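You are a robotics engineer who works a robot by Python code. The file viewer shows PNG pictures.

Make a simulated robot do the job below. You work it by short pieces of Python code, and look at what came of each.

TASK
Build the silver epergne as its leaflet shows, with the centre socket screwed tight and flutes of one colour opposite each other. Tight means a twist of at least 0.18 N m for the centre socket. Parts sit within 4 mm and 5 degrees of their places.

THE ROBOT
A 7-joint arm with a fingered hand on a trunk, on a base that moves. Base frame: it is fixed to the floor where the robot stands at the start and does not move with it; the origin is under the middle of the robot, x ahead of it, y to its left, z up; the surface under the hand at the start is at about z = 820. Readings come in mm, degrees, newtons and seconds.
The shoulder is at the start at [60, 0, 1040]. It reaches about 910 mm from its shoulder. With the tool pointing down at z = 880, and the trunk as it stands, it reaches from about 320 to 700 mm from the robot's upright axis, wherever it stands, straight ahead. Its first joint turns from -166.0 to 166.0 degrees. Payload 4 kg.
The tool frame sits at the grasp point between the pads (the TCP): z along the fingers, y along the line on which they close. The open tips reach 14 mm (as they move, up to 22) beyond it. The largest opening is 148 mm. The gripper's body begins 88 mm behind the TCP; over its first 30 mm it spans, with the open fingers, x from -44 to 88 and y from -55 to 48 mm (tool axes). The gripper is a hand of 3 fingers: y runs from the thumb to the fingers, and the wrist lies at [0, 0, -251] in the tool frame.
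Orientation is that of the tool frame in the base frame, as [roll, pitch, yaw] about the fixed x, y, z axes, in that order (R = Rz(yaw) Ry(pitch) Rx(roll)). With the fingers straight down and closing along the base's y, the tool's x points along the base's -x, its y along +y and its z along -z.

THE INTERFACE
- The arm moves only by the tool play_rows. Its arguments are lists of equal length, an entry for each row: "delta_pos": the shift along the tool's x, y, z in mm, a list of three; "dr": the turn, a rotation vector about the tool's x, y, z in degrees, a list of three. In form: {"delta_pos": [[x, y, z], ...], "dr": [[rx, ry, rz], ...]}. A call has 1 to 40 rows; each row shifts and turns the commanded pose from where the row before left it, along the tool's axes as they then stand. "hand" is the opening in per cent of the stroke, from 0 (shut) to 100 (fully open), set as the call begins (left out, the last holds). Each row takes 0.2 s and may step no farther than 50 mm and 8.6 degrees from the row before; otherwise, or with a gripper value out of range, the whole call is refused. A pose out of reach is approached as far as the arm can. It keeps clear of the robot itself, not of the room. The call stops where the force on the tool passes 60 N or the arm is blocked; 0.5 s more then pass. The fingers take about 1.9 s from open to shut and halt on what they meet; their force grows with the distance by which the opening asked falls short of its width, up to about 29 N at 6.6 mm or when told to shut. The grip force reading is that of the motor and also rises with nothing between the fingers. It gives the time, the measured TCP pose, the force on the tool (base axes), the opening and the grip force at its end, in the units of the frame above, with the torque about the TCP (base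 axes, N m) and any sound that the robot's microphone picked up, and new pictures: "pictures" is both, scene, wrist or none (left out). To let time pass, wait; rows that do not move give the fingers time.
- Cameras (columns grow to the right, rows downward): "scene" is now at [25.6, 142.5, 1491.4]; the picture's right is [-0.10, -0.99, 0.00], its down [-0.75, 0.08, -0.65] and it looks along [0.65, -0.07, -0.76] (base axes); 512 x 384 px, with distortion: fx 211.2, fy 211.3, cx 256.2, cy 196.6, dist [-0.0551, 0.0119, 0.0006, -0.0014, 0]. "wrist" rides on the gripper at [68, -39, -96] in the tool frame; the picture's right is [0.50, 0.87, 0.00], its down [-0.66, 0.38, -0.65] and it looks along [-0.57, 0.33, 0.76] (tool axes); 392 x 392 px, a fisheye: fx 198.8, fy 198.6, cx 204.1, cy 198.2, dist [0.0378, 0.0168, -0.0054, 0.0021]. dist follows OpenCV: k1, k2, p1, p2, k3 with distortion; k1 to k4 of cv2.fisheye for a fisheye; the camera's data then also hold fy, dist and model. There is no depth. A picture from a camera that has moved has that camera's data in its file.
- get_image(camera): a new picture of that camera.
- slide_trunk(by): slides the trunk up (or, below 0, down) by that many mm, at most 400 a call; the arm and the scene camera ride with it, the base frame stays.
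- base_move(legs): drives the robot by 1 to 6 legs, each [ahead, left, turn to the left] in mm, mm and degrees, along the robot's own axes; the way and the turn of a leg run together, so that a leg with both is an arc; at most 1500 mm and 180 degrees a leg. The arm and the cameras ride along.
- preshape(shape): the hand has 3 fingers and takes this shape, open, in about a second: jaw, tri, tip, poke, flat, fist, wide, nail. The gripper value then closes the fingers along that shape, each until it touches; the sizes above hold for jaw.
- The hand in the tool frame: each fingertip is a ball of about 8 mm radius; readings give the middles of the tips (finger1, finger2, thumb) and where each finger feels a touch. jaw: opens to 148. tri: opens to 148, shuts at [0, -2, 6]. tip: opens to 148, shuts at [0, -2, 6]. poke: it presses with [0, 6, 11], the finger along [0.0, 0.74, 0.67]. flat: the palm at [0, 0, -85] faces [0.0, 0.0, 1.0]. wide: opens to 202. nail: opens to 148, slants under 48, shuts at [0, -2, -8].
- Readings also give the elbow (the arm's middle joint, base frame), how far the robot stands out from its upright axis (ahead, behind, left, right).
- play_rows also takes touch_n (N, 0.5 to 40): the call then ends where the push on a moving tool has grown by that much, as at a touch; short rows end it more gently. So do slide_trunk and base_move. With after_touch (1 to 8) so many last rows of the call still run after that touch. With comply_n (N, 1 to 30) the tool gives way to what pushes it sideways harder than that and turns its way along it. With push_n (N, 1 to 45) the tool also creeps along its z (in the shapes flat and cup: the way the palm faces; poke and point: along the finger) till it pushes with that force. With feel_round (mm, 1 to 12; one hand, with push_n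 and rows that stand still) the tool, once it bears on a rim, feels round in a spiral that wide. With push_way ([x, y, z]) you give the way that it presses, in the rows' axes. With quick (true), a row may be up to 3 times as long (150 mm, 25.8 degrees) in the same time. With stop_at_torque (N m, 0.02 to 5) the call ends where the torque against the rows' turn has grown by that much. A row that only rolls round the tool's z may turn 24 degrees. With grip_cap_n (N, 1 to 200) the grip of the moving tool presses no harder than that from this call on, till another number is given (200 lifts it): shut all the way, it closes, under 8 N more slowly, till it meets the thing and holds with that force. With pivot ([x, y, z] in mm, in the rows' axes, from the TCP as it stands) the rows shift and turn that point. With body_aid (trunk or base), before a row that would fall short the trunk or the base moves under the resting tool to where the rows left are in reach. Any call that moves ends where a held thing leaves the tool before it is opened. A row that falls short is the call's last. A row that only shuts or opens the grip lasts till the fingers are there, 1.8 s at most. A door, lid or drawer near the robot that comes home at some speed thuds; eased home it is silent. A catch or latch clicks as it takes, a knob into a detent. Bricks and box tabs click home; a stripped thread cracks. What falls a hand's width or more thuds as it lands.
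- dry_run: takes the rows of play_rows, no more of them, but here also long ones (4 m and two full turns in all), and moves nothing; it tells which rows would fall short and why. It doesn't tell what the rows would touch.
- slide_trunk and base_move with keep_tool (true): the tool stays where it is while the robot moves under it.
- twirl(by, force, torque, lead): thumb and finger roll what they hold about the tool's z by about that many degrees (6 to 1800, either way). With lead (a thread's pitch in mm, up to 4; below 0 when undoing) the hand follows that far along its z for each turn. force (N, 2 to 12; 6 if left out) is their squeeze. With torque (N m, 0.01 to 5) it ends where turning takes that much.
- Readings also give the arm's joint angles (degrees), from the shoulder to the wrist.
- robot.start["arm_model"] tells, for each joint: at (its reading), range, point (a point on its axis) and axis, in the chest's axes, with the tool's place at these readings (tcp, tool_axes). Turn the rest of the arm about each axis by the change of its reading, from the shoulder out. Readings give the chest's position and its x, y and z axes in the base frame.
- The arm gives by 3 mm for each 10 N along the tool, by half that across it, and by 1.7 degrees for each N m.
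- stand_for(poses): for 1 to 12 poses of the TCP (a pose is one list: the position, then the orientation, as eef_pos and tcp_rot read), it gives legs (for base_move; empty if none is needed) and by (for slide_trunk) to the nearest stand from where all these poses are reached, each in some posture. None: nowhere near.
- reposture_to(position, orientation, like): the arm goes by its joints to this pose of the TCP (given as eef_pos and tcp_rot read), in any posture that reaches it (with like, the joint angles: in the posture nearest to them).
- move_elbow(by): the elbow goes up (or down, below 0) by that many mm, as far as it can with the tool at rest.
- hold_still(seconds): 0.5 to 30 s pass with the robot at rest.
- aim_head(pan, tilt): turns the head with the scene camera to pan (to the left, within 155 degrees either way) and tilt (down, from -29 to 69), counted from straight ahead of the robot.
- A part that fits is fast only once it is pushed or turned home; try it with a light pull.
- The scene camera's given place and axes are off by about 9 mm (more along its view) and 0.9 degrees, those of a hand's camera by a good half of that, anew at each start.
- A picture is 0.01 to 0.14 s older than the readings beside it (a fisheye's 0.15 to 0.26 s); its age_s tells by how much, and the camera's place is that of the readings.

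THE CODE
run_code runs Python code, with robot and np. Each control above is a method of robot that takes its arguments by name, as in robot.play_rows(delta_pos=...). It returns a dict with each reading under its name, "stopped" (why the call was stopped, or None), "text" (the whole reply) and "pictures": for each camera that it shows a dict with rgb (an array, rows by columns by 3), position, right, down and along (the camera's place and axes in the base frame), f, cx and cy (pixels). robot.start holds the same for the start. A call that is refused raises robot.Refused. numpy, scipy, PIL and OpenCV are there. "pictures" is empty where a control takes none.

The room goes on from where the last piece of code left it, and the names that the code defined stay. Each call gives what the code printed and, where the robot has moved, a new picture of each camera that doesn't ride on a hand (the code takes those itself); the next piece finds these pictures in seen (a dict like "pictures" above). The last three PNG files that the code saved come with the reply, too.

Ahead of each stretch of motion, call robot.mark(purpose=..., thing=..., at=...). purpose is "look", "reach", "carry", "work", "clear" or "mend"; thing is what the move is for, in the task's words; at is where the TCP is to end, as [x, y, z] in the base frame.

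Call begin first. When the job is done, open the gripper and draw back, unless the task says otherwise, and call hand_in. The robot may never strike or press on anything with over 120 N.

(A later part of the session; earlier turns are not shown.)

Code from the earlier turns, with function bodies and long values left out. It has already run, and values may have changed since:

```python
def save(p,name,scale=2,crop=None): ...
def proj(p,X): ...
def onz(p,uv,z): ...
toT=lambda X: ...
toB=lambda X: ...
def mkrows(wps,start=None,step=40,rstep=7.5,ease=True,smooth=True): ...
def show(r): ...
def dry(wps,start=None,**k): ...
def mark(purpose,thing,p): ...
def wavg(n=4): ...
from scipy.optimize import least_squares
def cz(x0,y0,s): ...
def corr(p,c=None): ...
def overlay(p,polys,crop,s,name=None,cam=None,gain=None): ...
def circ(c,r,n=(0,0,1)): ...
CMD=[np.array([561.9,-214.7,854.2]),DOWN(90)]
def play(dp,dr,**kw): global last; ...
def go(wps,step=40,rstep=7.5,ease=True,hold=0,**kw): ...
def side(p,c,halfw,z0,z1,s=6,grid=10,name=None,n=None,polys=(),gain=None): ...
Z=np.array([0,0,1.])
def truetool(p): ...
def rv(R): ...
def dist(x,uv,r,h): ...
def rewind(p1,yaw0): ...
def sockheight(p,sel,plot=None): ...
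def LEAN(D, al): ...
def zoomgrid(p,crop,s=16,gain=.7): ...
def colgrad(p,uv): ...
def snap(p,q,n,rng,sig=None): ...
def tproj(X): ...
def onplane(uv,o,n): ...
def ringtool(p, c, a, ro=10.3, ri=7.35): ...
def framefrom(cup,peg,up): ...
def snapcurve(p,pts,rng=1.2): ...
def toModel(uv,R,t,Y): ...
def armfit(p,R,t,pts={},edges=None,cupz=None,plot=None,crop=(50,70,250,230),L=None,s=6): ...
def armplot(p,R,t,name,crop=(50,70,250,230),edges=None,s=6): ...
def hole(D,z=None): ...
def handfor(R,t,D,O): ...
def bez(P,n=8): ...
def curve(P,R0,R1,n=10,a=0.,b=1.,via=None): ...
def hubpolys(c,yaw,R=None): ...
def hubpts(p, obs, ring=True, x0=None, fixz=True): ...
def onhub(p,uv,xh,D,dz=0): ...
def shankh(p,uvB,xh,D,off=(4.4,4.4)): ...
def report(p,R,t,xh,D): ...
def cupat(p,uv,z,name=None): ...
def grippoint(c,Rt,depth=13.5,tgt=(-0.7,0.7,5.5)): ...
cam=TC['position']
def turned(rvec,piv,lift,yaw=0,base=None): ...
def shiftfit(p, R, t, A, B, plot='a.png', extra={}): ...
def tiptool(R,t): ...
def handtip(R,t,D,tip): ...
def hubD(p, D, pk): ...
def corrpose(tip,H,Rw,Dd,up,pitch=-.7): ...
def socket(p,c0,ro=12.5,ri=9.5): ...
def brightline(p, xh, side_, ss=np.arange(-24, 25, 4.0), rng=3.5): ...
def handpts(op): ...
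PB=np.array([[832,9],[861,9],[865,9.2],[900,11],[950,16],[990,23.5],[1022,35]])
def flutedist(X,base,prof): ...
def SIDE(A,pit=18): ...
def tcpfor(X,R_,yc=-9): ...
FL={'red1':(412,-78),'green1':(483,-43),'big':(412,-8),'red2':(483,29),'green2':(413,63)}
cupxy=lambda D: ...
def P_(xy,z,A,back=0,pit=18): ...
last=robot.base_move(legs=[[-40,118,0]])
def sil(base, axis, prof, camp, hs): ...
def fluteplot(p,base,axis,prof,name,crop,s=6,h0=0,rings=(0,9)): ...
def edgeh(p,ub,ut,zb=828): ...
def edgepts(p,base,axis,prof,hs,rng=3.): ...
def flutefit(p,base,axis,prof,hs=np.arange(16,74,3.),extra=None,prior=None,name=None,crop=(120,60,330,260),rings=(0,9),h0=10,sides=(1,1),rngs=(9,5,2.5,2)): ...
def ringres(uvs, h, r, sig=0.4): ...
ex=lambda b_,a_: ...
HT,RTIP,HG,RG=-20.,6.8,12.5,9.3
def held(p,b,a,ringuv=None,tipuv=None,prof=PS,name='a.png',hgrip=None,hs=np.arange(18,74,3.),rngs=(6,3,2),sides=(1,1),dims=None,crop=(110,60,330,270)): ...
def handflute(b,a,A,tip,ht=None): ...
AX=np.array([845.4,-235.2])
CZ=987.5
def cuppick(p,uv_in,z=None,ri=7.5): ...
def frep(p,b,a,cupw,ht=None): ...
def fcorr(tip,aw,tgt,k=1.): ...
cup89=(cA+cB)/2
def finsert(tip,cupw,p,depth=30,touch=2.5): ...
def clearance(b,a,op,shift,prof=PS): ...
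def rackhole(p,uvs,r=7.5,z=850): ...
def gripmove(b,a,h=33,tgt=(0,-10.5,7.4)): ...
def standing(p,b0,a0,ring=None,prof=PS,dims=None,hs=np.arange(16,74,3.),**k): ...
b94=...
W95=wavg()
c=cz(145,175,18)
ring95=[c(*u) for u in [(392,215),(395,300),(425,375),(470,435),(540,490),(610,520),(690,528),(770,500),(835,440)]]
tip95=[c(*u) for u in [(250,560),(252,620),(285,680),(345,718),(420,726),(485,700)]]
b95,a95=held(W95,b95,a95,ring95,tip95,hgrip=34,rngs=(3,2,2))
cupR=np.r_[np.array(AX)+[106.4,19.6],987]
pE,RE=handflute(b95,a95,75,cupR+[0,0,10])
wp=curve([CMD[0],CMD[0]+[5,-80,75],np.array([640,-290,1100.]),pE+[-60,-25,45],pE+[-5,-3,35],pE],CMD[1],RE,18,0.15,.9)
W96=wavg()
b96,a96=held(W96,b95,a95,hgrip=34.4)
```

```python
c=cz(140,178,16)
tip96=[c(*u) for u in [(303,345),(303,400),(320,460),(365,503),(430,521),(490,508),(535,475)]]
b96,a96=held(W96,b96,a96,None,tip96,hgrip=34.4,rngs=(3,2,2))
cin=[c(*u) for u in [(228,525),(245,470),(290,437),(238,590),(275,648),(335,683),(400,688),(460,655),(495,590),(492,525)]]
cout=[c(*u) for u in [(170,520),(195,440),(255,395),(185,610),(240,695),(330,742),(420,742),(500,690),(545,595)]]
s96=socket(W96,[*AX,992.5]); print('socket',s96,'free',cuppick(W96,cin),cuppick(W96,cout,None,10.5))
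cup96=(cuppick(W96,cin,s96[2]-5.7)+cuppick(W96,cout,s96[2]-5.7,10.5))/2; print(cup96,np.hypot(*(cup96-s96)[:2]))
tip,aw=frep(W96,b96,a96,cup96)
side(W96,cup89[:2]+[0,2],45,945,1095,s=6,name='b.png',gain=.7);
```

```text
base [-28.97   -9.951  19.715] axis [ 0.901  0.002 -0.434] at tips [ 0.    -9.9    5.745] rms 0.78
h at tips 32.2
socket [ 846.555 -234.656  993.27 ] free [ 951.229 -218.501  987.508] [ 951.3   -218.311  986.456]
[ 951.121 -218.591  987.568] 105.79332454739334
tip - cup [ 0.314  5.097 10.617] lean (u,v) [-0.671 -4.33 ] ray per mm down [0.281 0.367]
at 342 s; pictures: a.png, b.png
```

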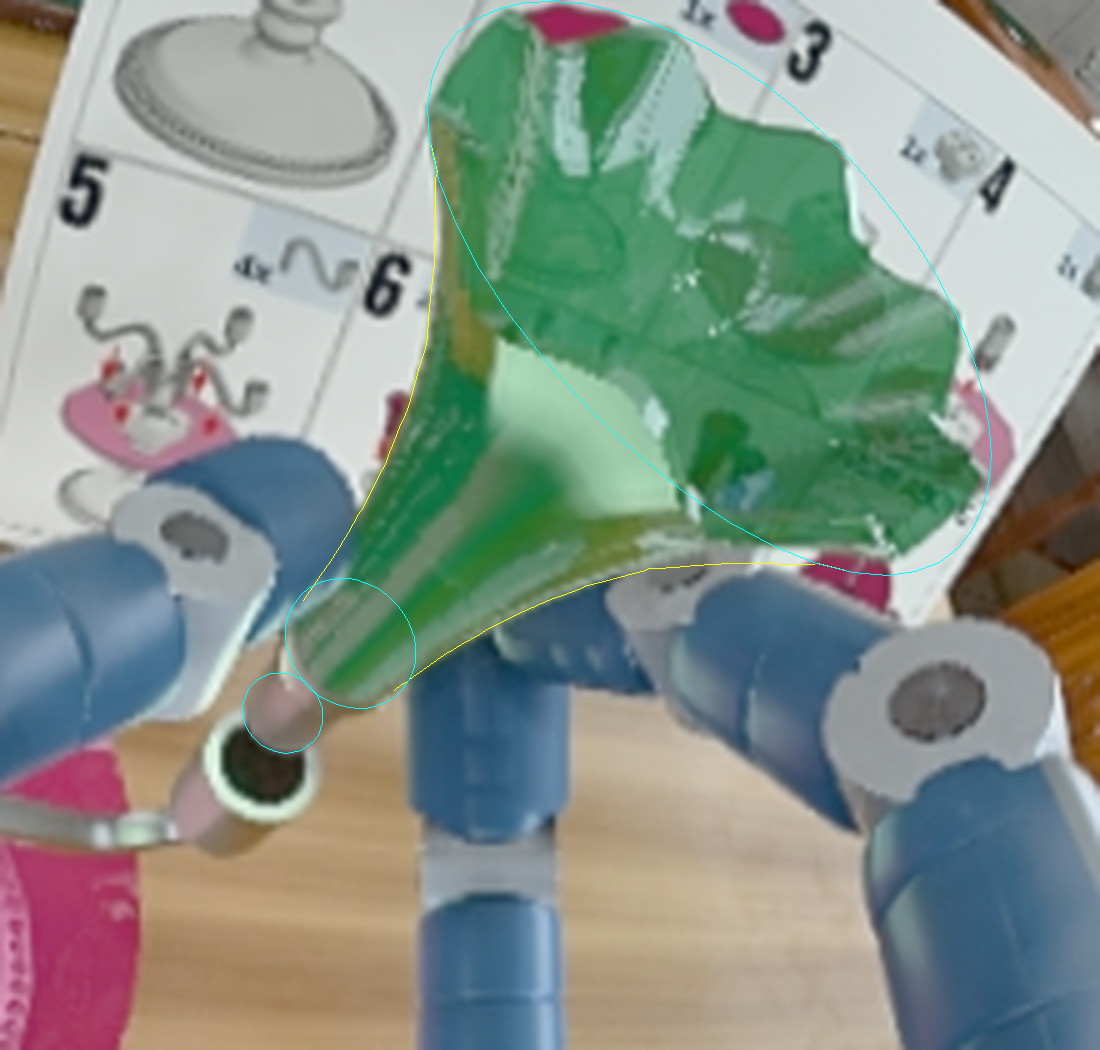

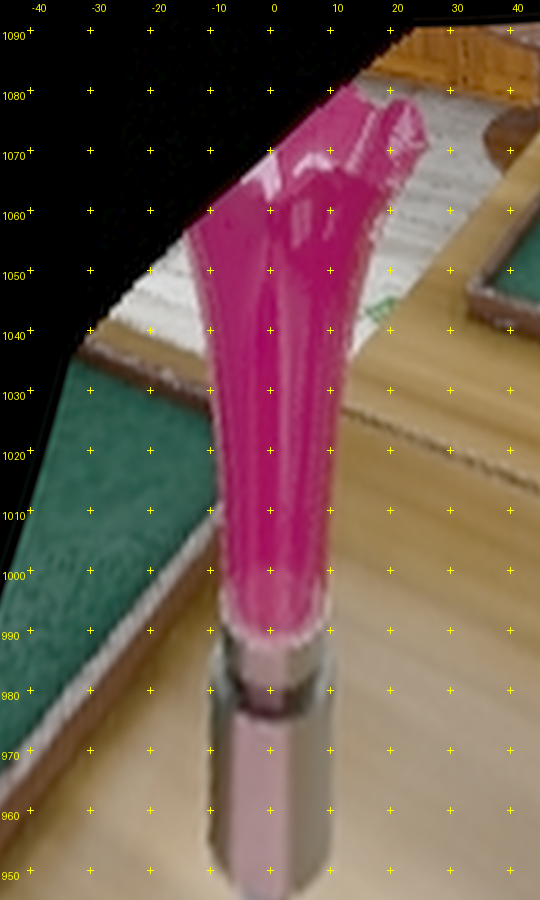

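```python
p1,R1=fcorr(tip,aw,cup96+[-.2,-.3,3.],.75); print(p1-CMD[0])
go([(p1+[0,0,3],R1),(p1,R1)],step=3,rstep=1.5,hold=1,pictures='none')
W97=wavg(); overlay(W97,[],(140,178,200,233),16,'b.png',gain=.6);
```

```text
[-0.024 -2.235 -7.185]
t 343.7 stopped: None | pT [ 957.898 -227.123 1047.5  ] z [0.24, 0.876, -0.418] yaw -15.3 | F_T [ 0.502  0.573 -0.4  ] M [-0.02, -0.02, -0.02] gap 20.0 grip 9.5
    {'shape': 'jaw', 'fingertips': [[5.9, 5.8, 5.9], [-8.2, 4.0, 3.8], [0.0, -25.9, 6.0]], 'touch': [[5.0, 0.6, 5.7], [-5.7, 0.0, 7.7], [0.4, -21.3, 5.6]], 'joint angles': [92.3, 62.2, 62.8, 94.9, 7.0, -4.3, 23.6], "joints allow a turn about the tool's z of": [250.0, -310.0]}
    cmd [ 958.857 -226.121 1046.554] meas-cmd [-0.892 -0.879  1.394] [0.13, -0.08, -0.29]
at 344 s; pictures: scene, b.png
```

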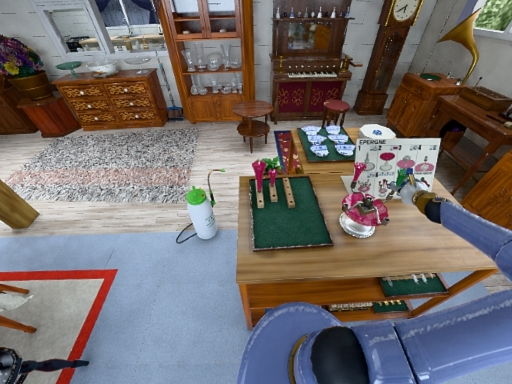

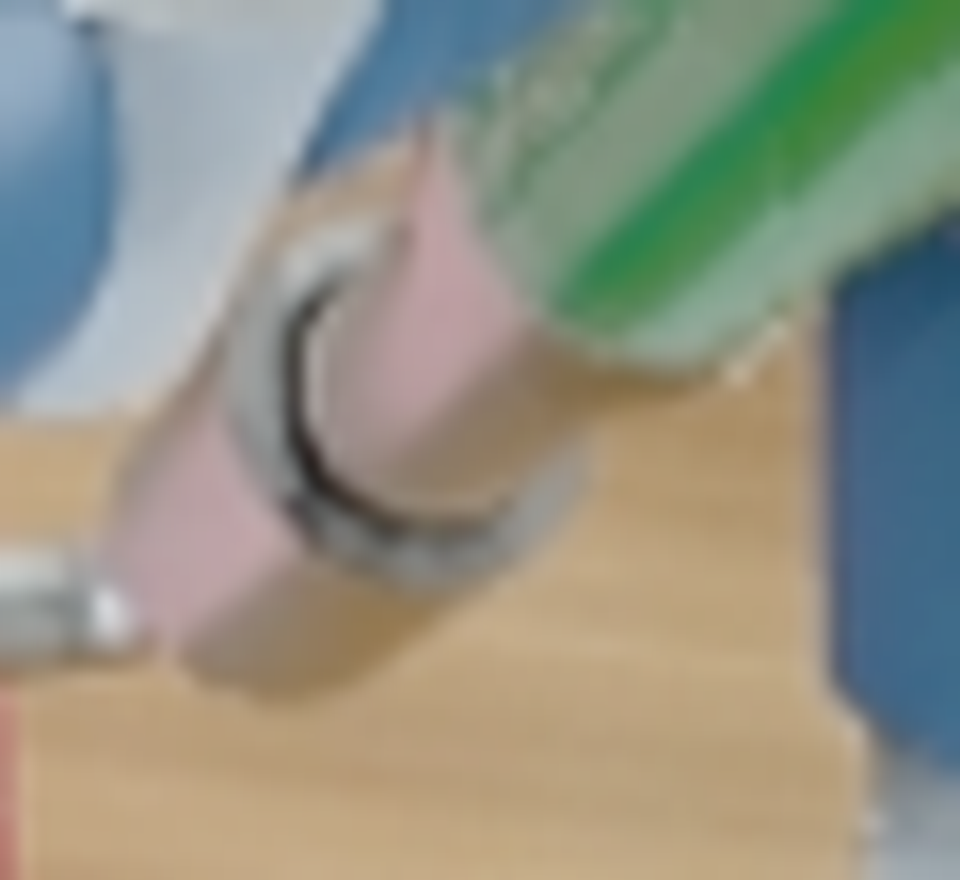

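```python
tip97=[c(*u) for u in [(308,345),(305,400),(320,460),(365,500),(430,520),(490,508)]]
b97,a97=held(W97,b96,a96,None,tip97,hgrip=33.5,rngs=(3,2,2),name=None)
cin=[c(*u) for u in [(335,280),(295,325),(280,390),(295,460),(335,510),(400,540),(470,540)]]
cout=[c(*u) for u in [(370,222),(300,235),(240,310),(222,400),(250,490),(320,560),(420,592),(510,572),(580,495)]]
P,Rt=truetool(W97); tz=(P+Rt@(b97+HT*a97))[2]
cA=cuppick(W97,cin,tz-4.3); cB=cuppick(W97,cout,tz-4.3,10.5); print(cA,cB); cup97=(cA+cB)/2
tip,aw=frep(W97,b97,a97,cup97)
finsert(tip,cup97,W97)
W98=wavg(); overlay(W98,[],(140,170,200,225),16,'b.png',gain=.6); save(W98,'w.png',2)
```

```text
base [-30.109  -9.736  20.79 ] axis [ 0.896 -0.007 -0.444] at tips [ 0.    -9.985  5.862] rms 0.54
h at tips 33.6
[ 951.57  -219.11   986.344] [ 951.493 -218.882  986.333]
tip - cup [-0.389 -0.944  4.302] lean (u,v) [-0.789 -1.566] ray per mm down [0.281 0.36 ]
t 347.8 stopped: stopped in row 18: the force on the tool changed by as much as was asked; the commanded pose now lies on the row's line, as far along as the tool got | pT [ 959.503 -226.067 1017.2  ] z [0.24, 0.878, -0.415] yaw -15.3 | F_T [ 1.645 -0.114  1.8  ] M [-0.0, 0.03, -0.02] gap 19.9 grip 8.9
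    {'shape': 'jaw', 'fingertips': [[5.9, 5.8, 5.9], [-8.2, 4.3, 4.9], [0.0, -25.9, 6.0]], 'touch': [[5.1, 1.3, 4.9], [-6.8, 0.0, 8.4], [0.4, -21.4, 5.9]], 'joint angles': [92.2, 66.7, 62.8, 94.7, 4.8, -6.2, 21.9], "joints allow a turn about the tool's z of": [250.0, -300.0], 'stopped in row 18': "the force on the tool changed by as much as was asked; the commanded pose now lies on the row's line, as far along as the tool got"}
    cmd [ 959.246 -225.177 1010.752] meas-cmd [-0.428 -1.021  7.22 ] [0.23, -0.05, -0.28]
    resynced
went [  0.853   0.801 -29.976] depth about 25.7
at 348 s; pictures: scene, b.png, w.png
```

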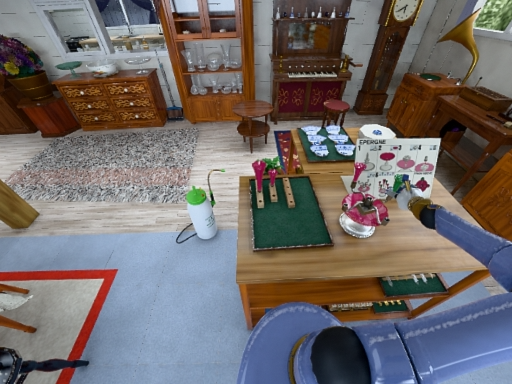

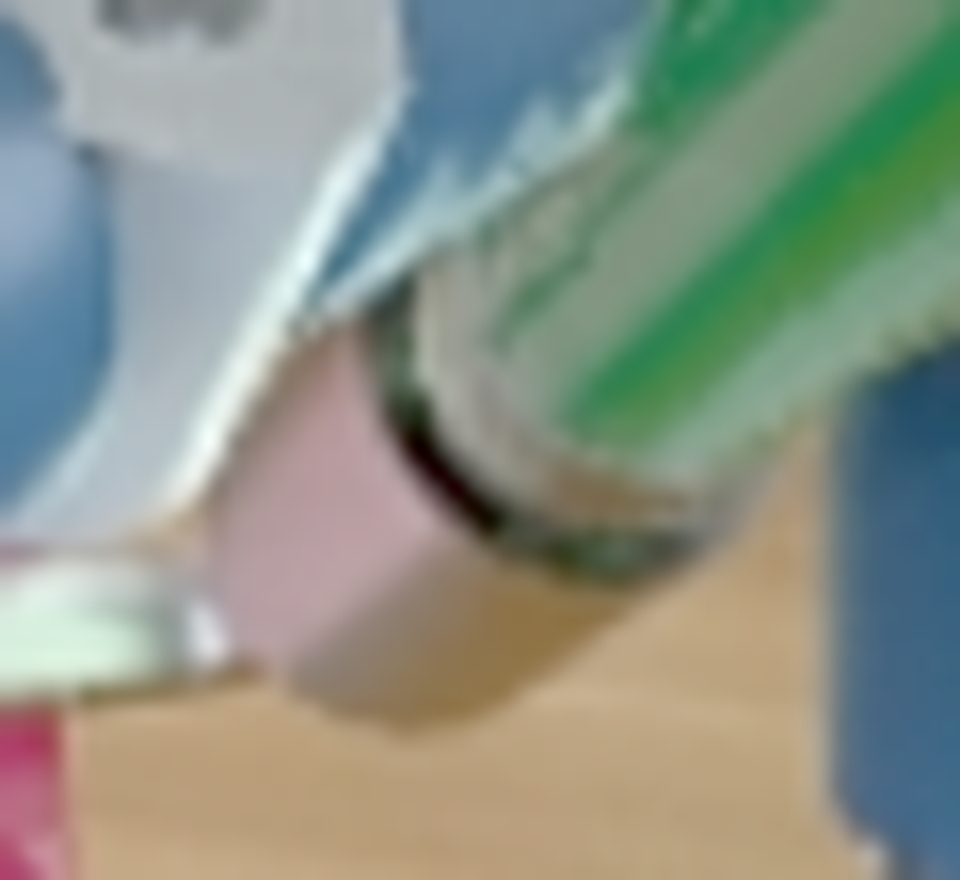

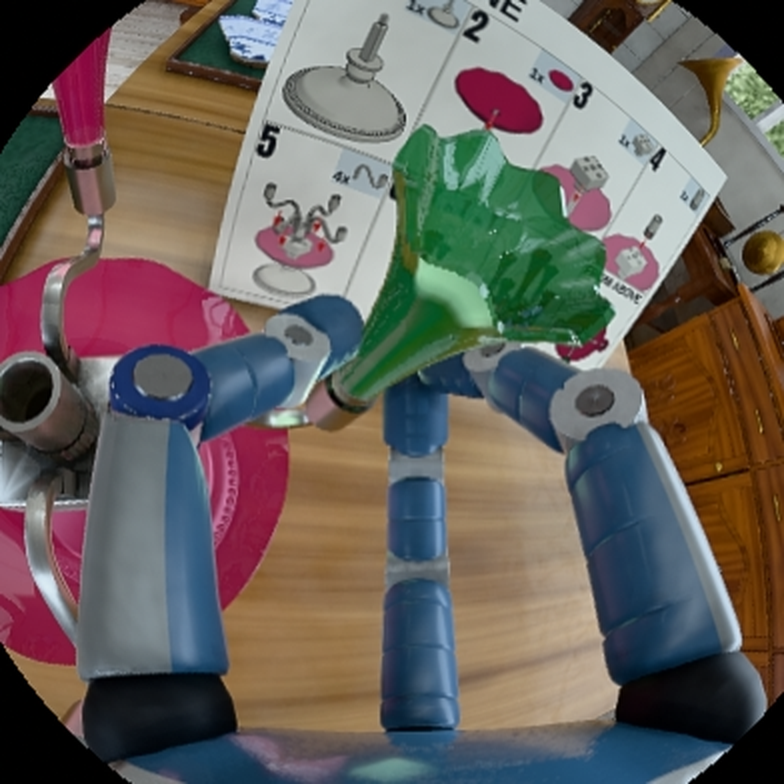

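```python
print(HT,RTIP,HG,RG,cam,AX,CZ)
print(FL)
show(last)
```

```text
-20.0 6.8 12.5 9.3 [ 60.736 -36.702 -90.192] [ 845.4 -235.2] 987.5
{'red1': (412, -78), 'green1': (483, -43), 'big': (412, -8), 'red2': (483, 29), 'green2': (413, 63)}
t 347.8 stopped: stopped in row 18: the force on the tool changed by as much as was asked; the commanded pose now lies on the row's line, as far along as the tool got | pT [ 959.503 -226.067 1017.2  ] z [0.24, 0.878, -0.415] yaw -15.3 | F_T [ 1.645 -0.114  1.8  ] M [-0.0, 0.03, -0.02] gap 19.9 grip 8.9
    {'shape': 'jaw', 'fingertips': [[5.9, 5.8, 5.9], [-8.2, 4.3, 4.9], [0.0, -25.9, 6.0]], 'touch': [[5.1, 1.3, 4.9], [-6.8, 0.0, 8.4], [0.4, -21.4, 5.9]], 'joint angles': [92.2, 66.7, 62.8, 94.7, 4.8, -6.2, 21.9], "joints allow a turn about the tool's z of": [250.0, -300.0], 'stopped in row 18': "the force on the tool changed by as much as was asked; the commanded pose now lies on the row's line, as far along as the tool got"}
at 348 s; pictures: none, as the robot has not moved
```

```python
p0,R0=CMD[0].copy(),CMD[1].copy()
pr=p0+R0@[-5,1.5,-52]
RB=SIDE(90,13)
GB=tcpfor([412.5,-9,915],RB,-12)+[1,0,1]-RB[:,2]*1.5
PRE=GB-RB[:,2]*62
path=curve([pr,pr+[-20,-35,45],[700,-320,1085],[430,-240,1030],PRE],R0,RB,n=14,a=.1,b=.85)
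for q,_ in path: print(q)
dry([(pr,R0)]+path,start=CMD,step=45)
print(RB,GB,PRE)
# clearance of open hand around the big flute
bB=RB.T@(np.array([412.5,-9,850])-GB); aB=RB.T@Z
PBf=PB+[0,1.]
for op in (36,40,44): print(op,[clearance(bB,aB,op,np.array([0,0,-s]),PBf) for s in (0,10,20,30)])
```

```text
[ 935.453 -283.387 1046.646]
[ 912.439 -290.512 1055.637]
[ 879.8   -295.086 1061.875]
[ 839.2   -296.641 1065.243]
[ 792.392 -294.755 1065.647]
[ 741.22  -289.055 1063.014]
[ 687.615 -279.21  1057.296]
[ 633.601 -264.936 1048.466]
[ 581.291 -245.998 1036.52 ]
[ 532.885 -222.202 1021.478]
[ 490.677 -193.405 1003.381]
[ 457.047 -159.505  982.294]
[ 434.468 -120.45   958.304]
[425.5   -76.232 931.522]
17 rows: every row is in reach
fingertips at the last pose, as now bent (base frame): [[432.0, 67.0, 934.0], [431.0, 63.0, 921.0], [402.0, 56.0, 928.0]]
[[ 0.     1.     0.   ]
 [ 0.225  0.     0.974]
 [ 0.974  0.    -0.225]] [425.5   -15.821 917.575] [425.5   -76.232 931.522]
36 [[np.float64(6.1), np.float64(12.0), np.float64(-0.1)], [np.float64(5.5), np.float64(15.7), np.float64(2.2)], [np.float64(7.8), np.float64(21.4), np.float64(7.7)], [np.float64(12.4), np.float64(28.3), np.float64(14.8)]]
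40 [[np.float64(7.1), np.float64(13.6), np.float64(3.2)], [np.float64(6.4), np.float64(17.3), np.float64(5.3)], [np.float64(8.4), np.float64(22.9), np.float64(10.2)], [np.float64(12.7), np.float64(29.7), np.float64(16.9)]]
44 [[np.float64(8.1), np.float64(15.2), np.float64(6.6)], [np.float64(7.2), np.float64(18.9), np.float64(8.4)], [np.float64(9.0), np.float64(24.4), np.float64(12.8)], [np.float64(13.1), np.float64(31.2), np.float64(19.1)]]
at 348 s; pictures: scene
```

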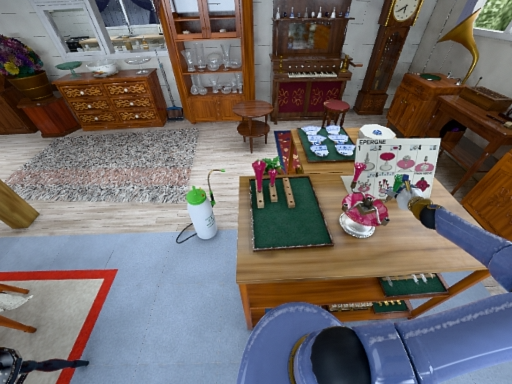

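```python
mark('clear','green flute',pr)
dp,dr=mkrows([(p0+R0@[-3,1.5,-12],R0),(pr,R0)],start=CMD,step=13)
play([[0,0,0],[0,.5,0],[0,.5,0]]+[list(np.array(dp[0])-[0,1,0])]+dp[1:],[[0,0,0]]*3+dr,hand=35,pictures='wrist')
W99=last['pictures']['wrist']; save(W99,'b.png',2)
mark('reach','big red flute',PRE)
go(path,step=45,hand=46,hold=1,pictures='none')
W100=wavg(); save(W100,'a.png',3)
```

```text
t 351.3 stopped: None | pT [ 947.88  -273.812 1036.1  ] z [0.241, 0.876, -0.418] yaw -15.4 | F_T [ 0.352 -0.535  0.8  ] M [0.01, -0.0, 0.0] gap 53.8 grip 0.1
    {'shape': 'jaw', 'fingertips': [[30.5, 16.8, 5.8], [-29.1, 17.5, 6.5], [-0.4, -34.1, 5.6]], 'joint angles': [101.3, 63.5, 66.5, 104.1, 4.1, -6.9, 21.9], "joints allow a turn about the tool's z of": [250.0, -300.0]}
    cmd [ 947.269 -274.224 1035.043] meas-cmd [0.532 0.073 1.151] [-0.13, -0.06, -0.1]
t 355.1 stopped: None | pT [423.418 -76.066 928.5  ] z [0.002, 0.973, -0.232] yaw -0.1 | F_T [ 0.062  0.19  -0.4  ] M [0.04, 0.02, 0.01] gap 68.6 grip 0.0
    {'shape': 'jaw', 'fingertips': [[37.0, 21.0, 5.8], [-35.8, 21.2, 6.4], [-0.1, -42.0, 5.9]], 'joint angles': [36.1, 87.1, 62.6, 103.5, -1.3, -64.4, 24.0], "joints allow a turn about the tool's z of": [180.0, -360.0]}
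    cmd [425.5   -76.232 931.522] meas-cmd [-1.746 -0.008 -2.61 ] [-0.42, -0.12, -0.08]
at 355 s; pictures: scene, b.png, a.png
```

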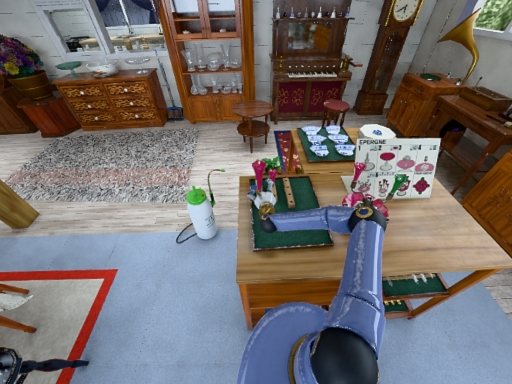

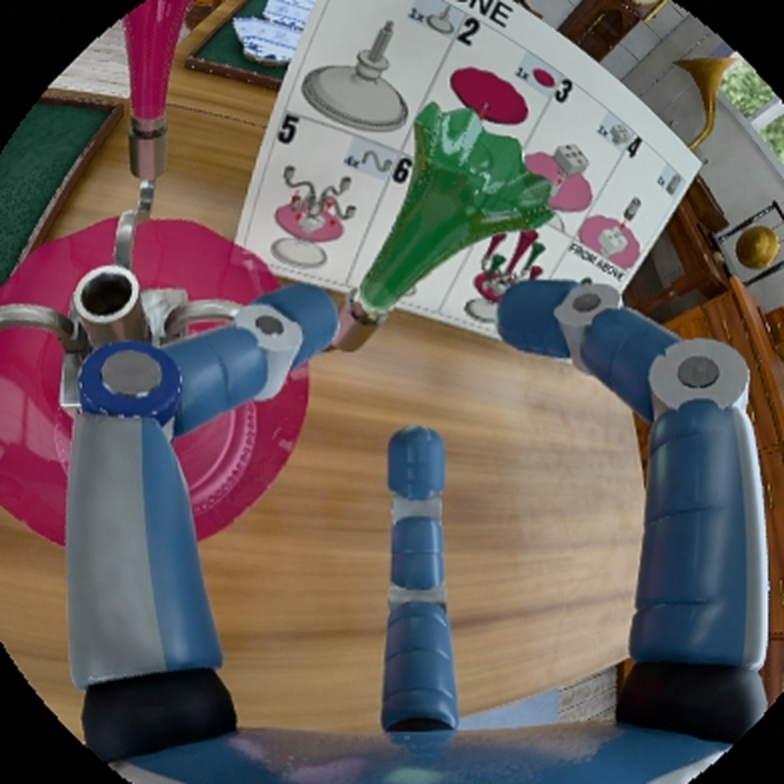

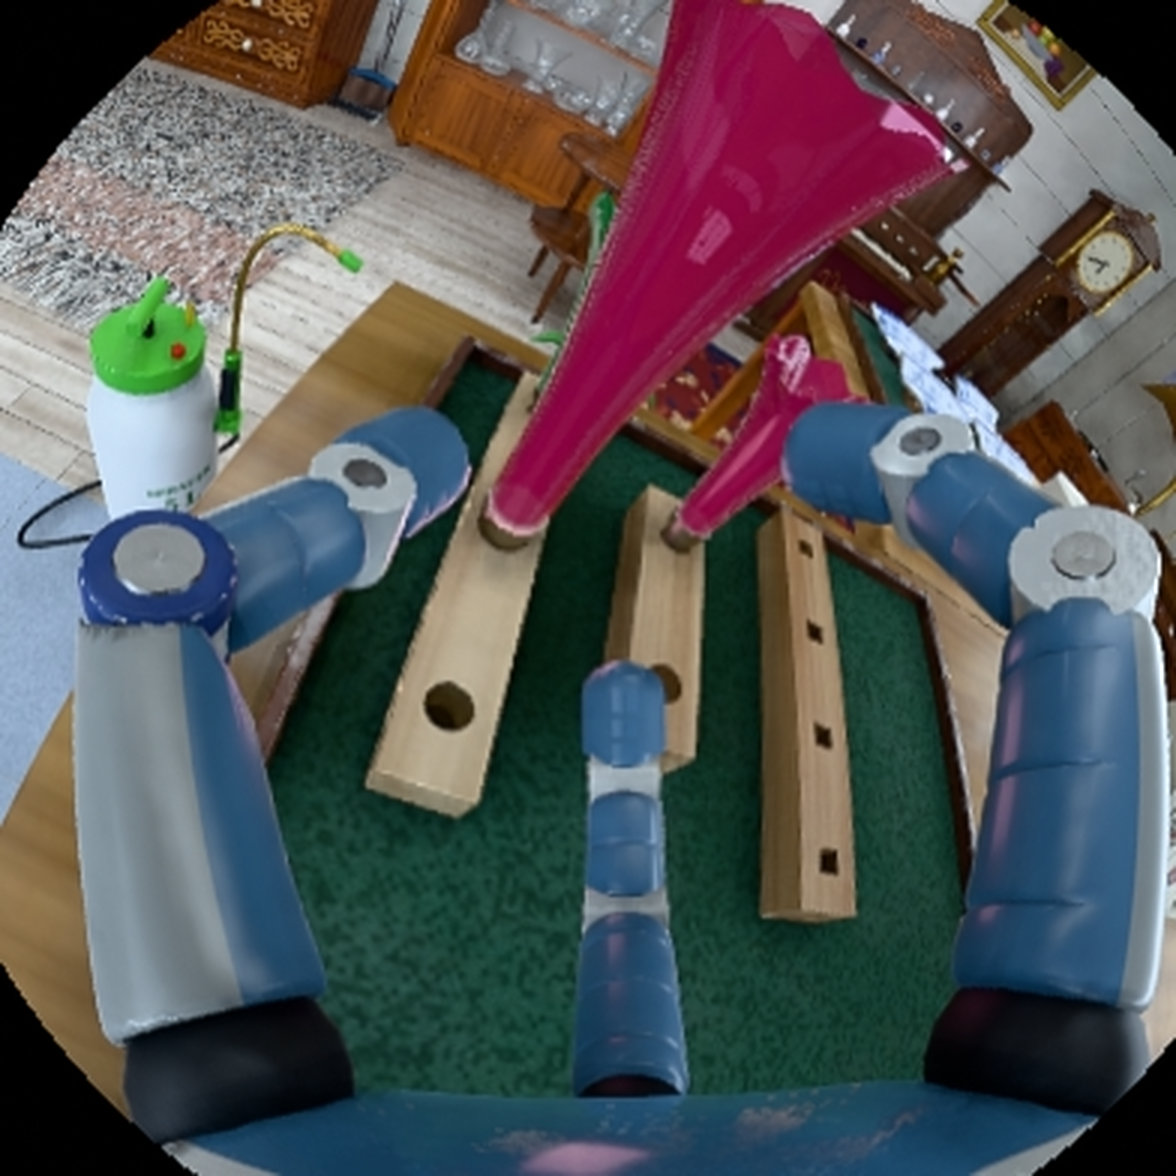

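```python
overlay(W100,[],(145,150,195,200),18,'a.png',gain=.7)
overlay(W100,[],(125,215,175,255),18,'b.png',gain=.7)
side(W100,(412.5,-9),50,835,1030,s=5,name='c.png',gain=.7)
print(truetool(W100))
```

```text
(array([425.78 , -77.682, 927.761]), array([[-0.001,  1.   ,  0.003],
       [ 0.233, -0.002,  0.973],
       [ 0.973,  0.001, -0.233]]))
at 355 s; pictures: a.png, b.png, c.png
```

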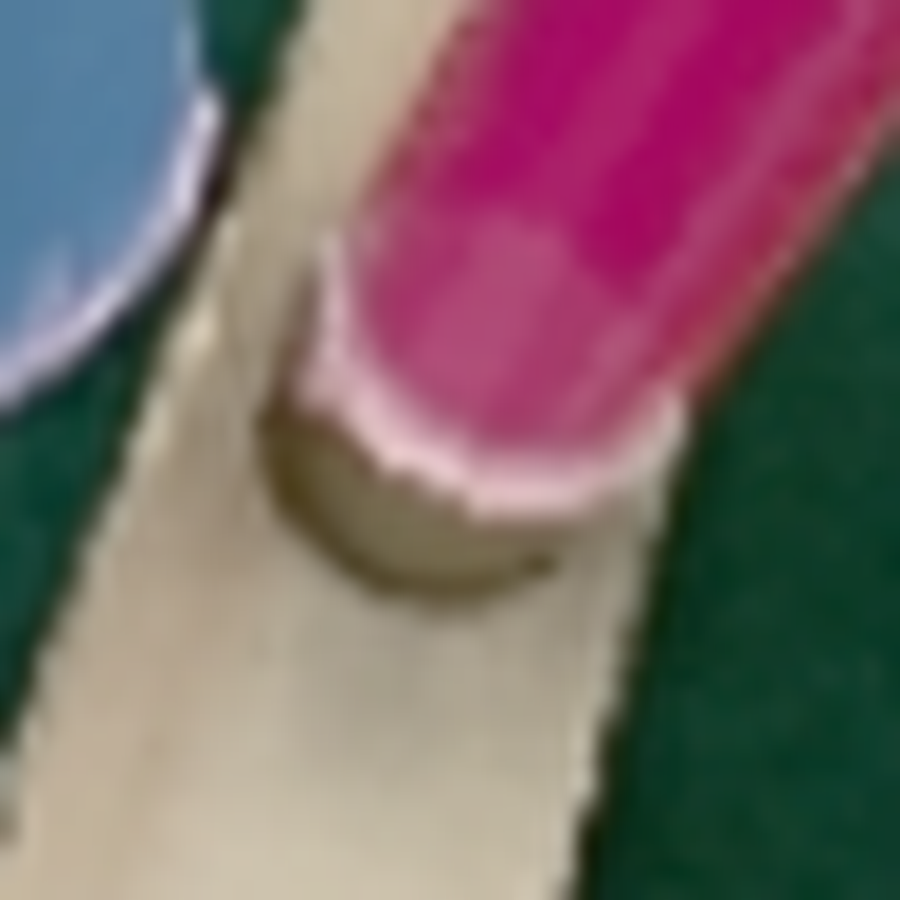

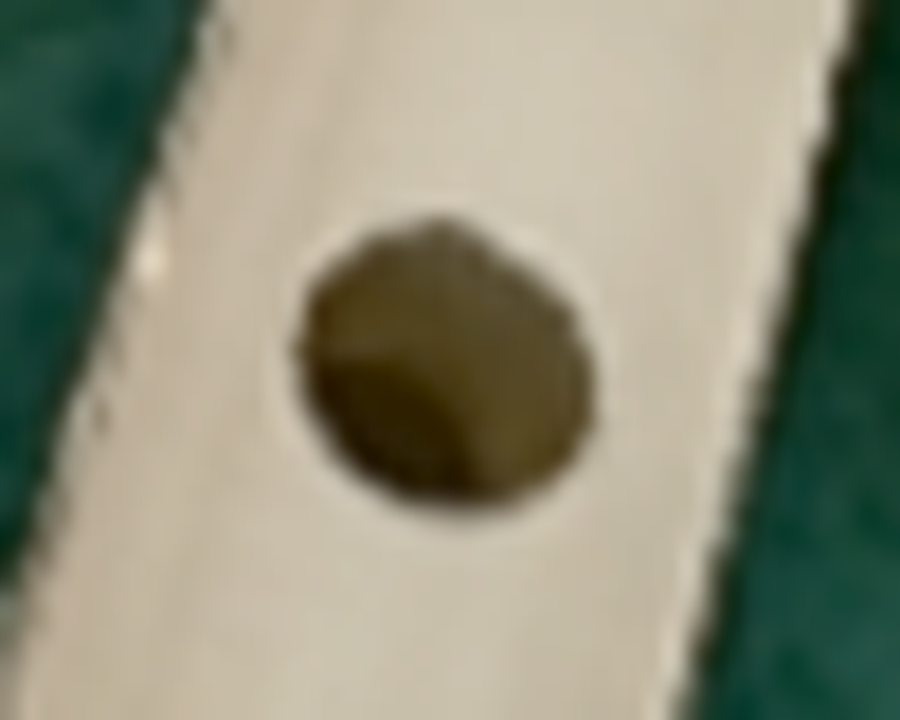

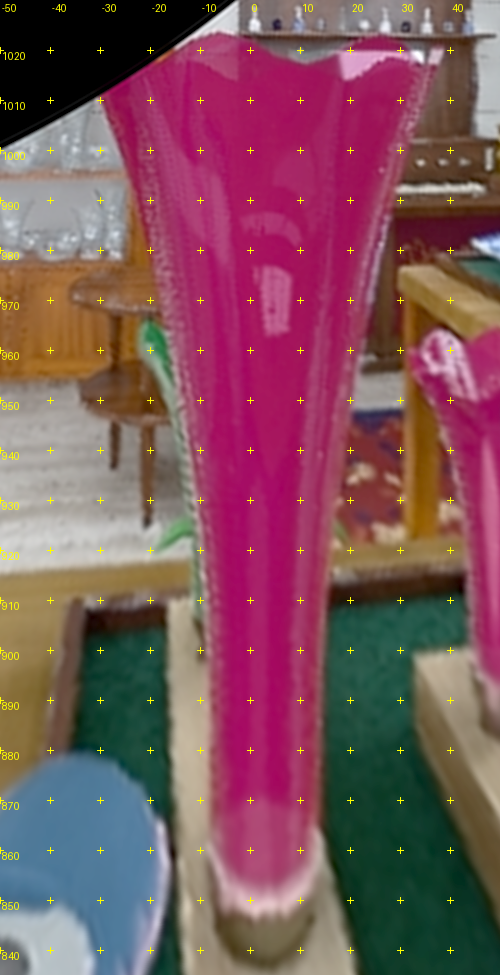

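```python
c1=cz(145,150,18); c2=cz(125,215,18)
hB=rackhole(W100,[c1(*q) for q in [(255,430),(275,490),(320,555),(380,597),(450,610),(510,595),(555,570)]],r=9.5)
Q=toT(onz(corr(W100),np.array([c2(*q) for q in [(295,355),(315,430),(370,490),(460,518),(545,490),(597,400),(570,305),(445,215),(350,245)]]),850))[:,:2]
o=least_squares(lambda x:np.linalg.norm(Q-x[:2],axis=1)-x[2],[*Q.mean(0),7.5]); print(o.x,np.round(o.fun,1))
P,Rt=truetool(W100)
b100=Rt.T@(hB-P); a100=Rt.T@Z
PB2=np.array([[830,9.],[859.9,9],[860,10.4],[870,10.6],[880,10.8],[890,11.1],[900,11.5],[910,12.1],[920,12.8],[930,13.8],[940,15.0],[950,16.4],[960,18.0],[970,19.9],[980,22.0],[990,24.5],[1000,27.4],[1010,30.8],[1022,35]])
hs=np.arange(16,160,4.)
ob=edgepts(W100,b100,a100,PB2,hs,5)
for i,h in enumerate(hs):
    d=np.linalg.norm(b100+h*a100-cam)/198.8
    print(h,round(np.interp(h+852,*PB2.T),1),np.round([ob[0][3][i]*d,ob[1][3][i]*d],1),np.round([ob[0][2][i],ob[1][2][i]]))
fluteplot(W100,b100,a100,PB2,'a.png',(130,0,340,200),s=5,h0=10,rings=(0,12))
```

```text
hole [414.905 -11.909] [ 0.5 -0.2 -0.1  0.1 -0.  -0.2  0.4]
[414.055 -81.893   7.533] [-0.1 -0.   0.   0.1  0.   0.  -0.2  0.3 -0.1]
16.0 10.6 [-2.1  0.9] [ 3. 14.]
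20.0 10.6 [ 0.2 -0. ] [6. 7.]
24.0 10.7 [-0.   0.5] [5. 6.]
28.0 10.8 [-0.2  0.3] [7. 6.]
32.0 10.9 [-0.1  0.4] [8. 6.]
36.0 11.0 [-0.6  0.4] [5. 6.]
40.0 11.2 [-0.6  0.2] [7. 6.]
44.0 11.3 [-0.5  0.1] [7. 5.]
48.0 11.5 [-0.7  0. ] [5. 6.]
52.0 11.7 [-0.2  0. ] [8. 6.]
56.0 12.0 [-0.1  0.2] [8. 6.]
60.0 12.2 [-1.6 -0.1] [5. 8.]
64.0 12.5 [-1.5  0.1] [7. 7.]
68.0 12.8 [-1.1  0.8] [9. 5.]
72.0 13.2 [ 0.8 -0.8] [7. 2.]
76.0 13.6 [-0.1  0.5] [6. 3.]
80.0 14.0 [-1.1  0. ] [6. 4.]
84.0 14.5 [-0.2  0.2] [5. 4.]
88.0 15.0 [-1.1  2. ] [8. 8.]
92.0 15.6 [-1.2  0.2] [6. 4.]
96.0 16.1 [-0.9 -0. ] [7. 3.]
100.0 16.7 [2.1 0.7] [6. 5.]
104.0 17.4 [-0.9 -0. ] [7. 5.]
108.0 18.0 [0.2 0.8] [9. 5.]
112.0 18.8 [0.3 0.7] [7. 4.]
116.0 19.5 [1.1 0.3] [5. 5.]
120.0 20.3 [1.  0.5] [3. 6.]
124.0 21.2 [-2.2  0.2] [3. 8.]
128.0 22.0 [-0.3  0.3] [ 3. 10.]
132.0 23.0 [-0.8  0.1] [ 5. 11.]
136.0 24.0 [-0.2 -0. ] [ 4. 10.]
140.0 25.1 [-0.6 -0.4] [4. 4.]
144.0 26.2 [-0.4  0.3] [6. 8.]
148.0 27.4 [-0.  -0.7] [8. 3.]
152.0 28.8 [-0.1  0.9] [10.  4.]
156.0 30.1 [ 0.1 -0.8] [12.  3.]
at 355 s; pictures: a.png
```

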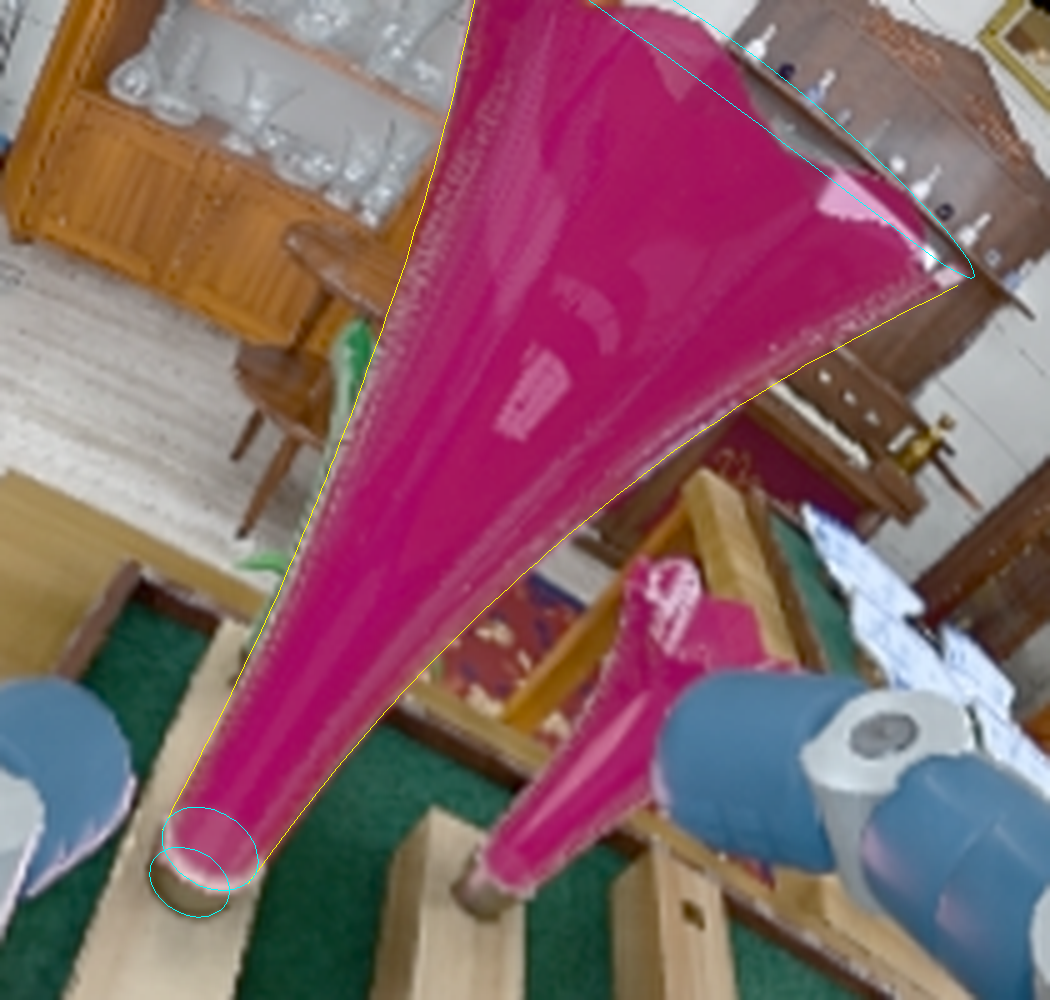

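```python
dl=gripmove(b100,a100,h=64,tgt=(0,-11.5,7.4)); print(dl)
print([clearance(b100,a100,46,dl*s,PB2) for s in (.5,.7,.85,1)])
pG=CMD[0]+CMD[1]@dl
mark('reach','big red flute',pG)
go([(CMD[0]+CMD[1]@(dl*[1,1,.35]),CMD[1]),(pG,CMD[1])],step=10,touch_n=3,pictures='none')
W101=wavg()
P,Rt=truetool(W101); bb=Rt.T@(hB-P); print(bb+64*Rt.T@Z)
overlay(W101,[(circ(hB,9.5),'cyan')],(110,0,390,290),4,'a.png',gain=.7)
q=proj(corr(W101),toB(hB)); print(q)
x0,y0=int(q[0]-25),int(q[1]-30); print(x0,y0)
overlay(W101,[],(x0,y0,x0+55,y0+55),16,'b.png',gain=.7)
```

```text
[ 1.932  0.459 59.742]
[[np.float64(13.3), np.float64(31.8), np.float64(23.2)], [np.float64(8.5), np.float64(23.6), np.float64(16.2)], [np.float64(7.2), np.float64(18.6), np.float64(12.7)], [np.float64(8.2), np.float64(15.1), np.float64(11.1)]]
t 358.0 stopped: None | pT [426.897 -17.789 916.9  ] z [0.002, 0.973, -0.232] yaw -0.1 | F_T [-0.663 -0.1    0.2  ] M [0.01, -0.03, -0.03] gap 68.6 grip 0.0
    {'shape': 'jaw', 'fingertips': [[37.0, 21.0, 5.8], [-35.8, 21.2, 6.4], [-0.1, -42.0, 5.9]], 'joint angles': [31.0, 89.1, 62.2, 88.8, -1.0, -55.2, 24.6], "joints allow a turn about the tool's z of": [180.0, -360.0]}
    cmd [425.959 -17.586 919.965] meas-cmd [ 1.114 -0.88  -2.472] [-0.42, -0.1, -0.11]
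[ -0.96 -14.2    9.47]
[153.823 215.846]
128 185
at 358 s; pictures: scene, a.png, b.png
```

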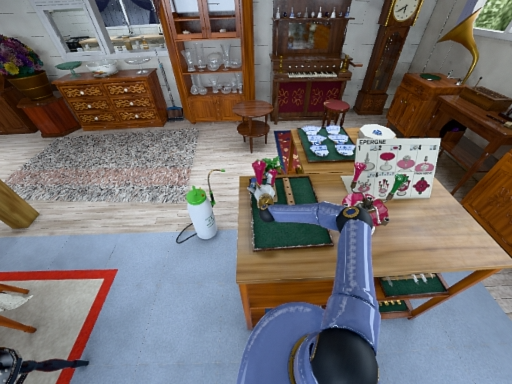

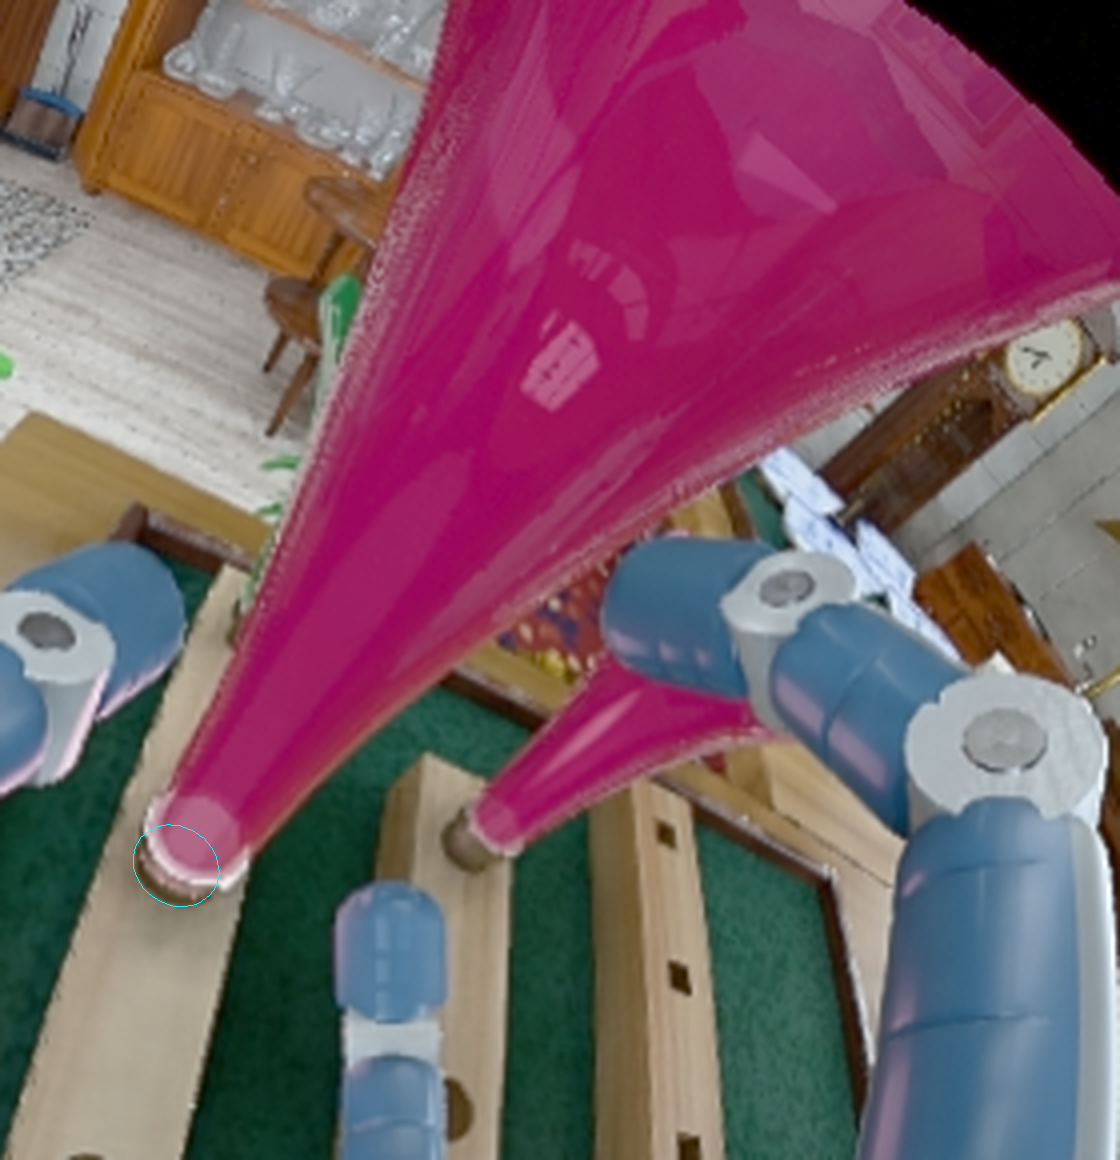

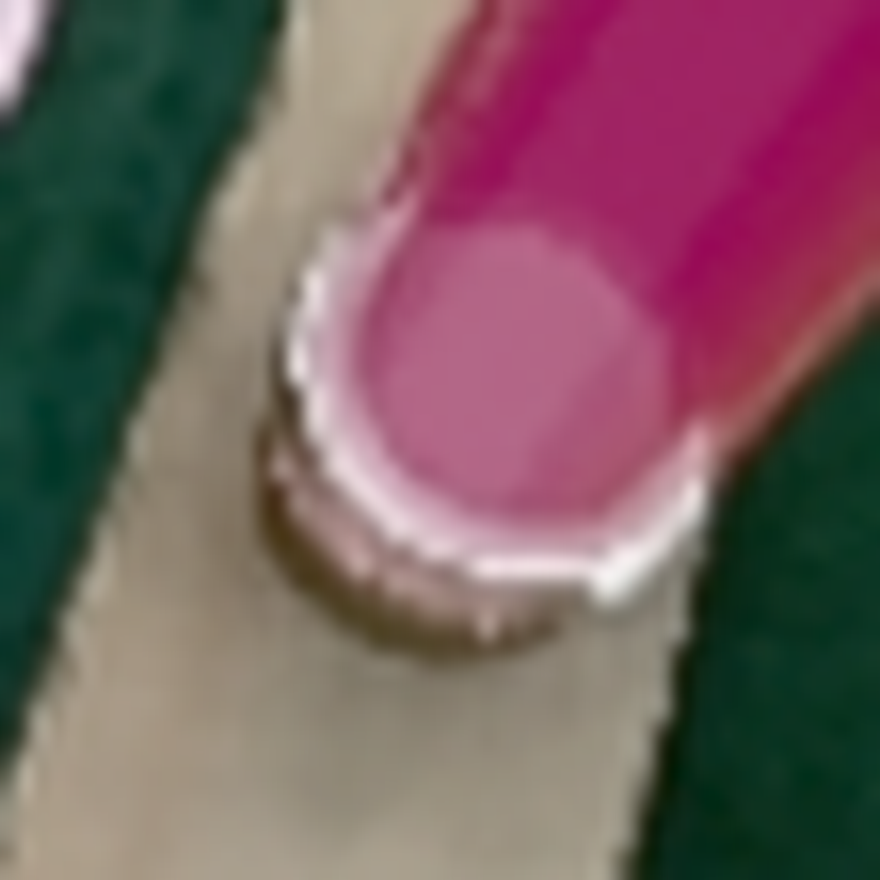

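```python
c1=cz(128,185,16)
hB2=rackhole(W101,[c1(*q) for q in [(258,440),(254,500),(285,570),(350,630),(440,660),(510,652),(560,628)]],r=9.5)
P,Rt=truetool(W101); b101=Rt.T@(hB2-P); a101=Rt.T@Z; print('hole-based',b101+64*a101)
HB=np.arange(18,130,4.)
bb,aa=flutefit(W101,b101,a101,PB2,hs=HB,extra=lambda b_,a_:np.r_[((P+Rt@b_)[2]-850)/.7,(b_-b101)/1.,np.degrees(Rt@a_)[:2]/.4],name='a.png',crop=(120,0,390,240),rngs=(5,3,2),rings=(0,12))
print(bb+64*aa,np.degrees(Rt@aa)[:2])
```

```text
hole [415.307 -11.403] [ 0.1  0.2 -0.  -0.2 -0.1  0.   0.3]
hole-based [ -0.843 -13.799   9.963]
base [-62.851 -13.197  26.013] axis [ 0.973  0.002 -0.233] at tips [  0.    -13.054  10.972] rms 0.69
[ -0.608 -13.055  11.118] [ 0.065 -0.006]
at 358 s; pictures: a.png
```

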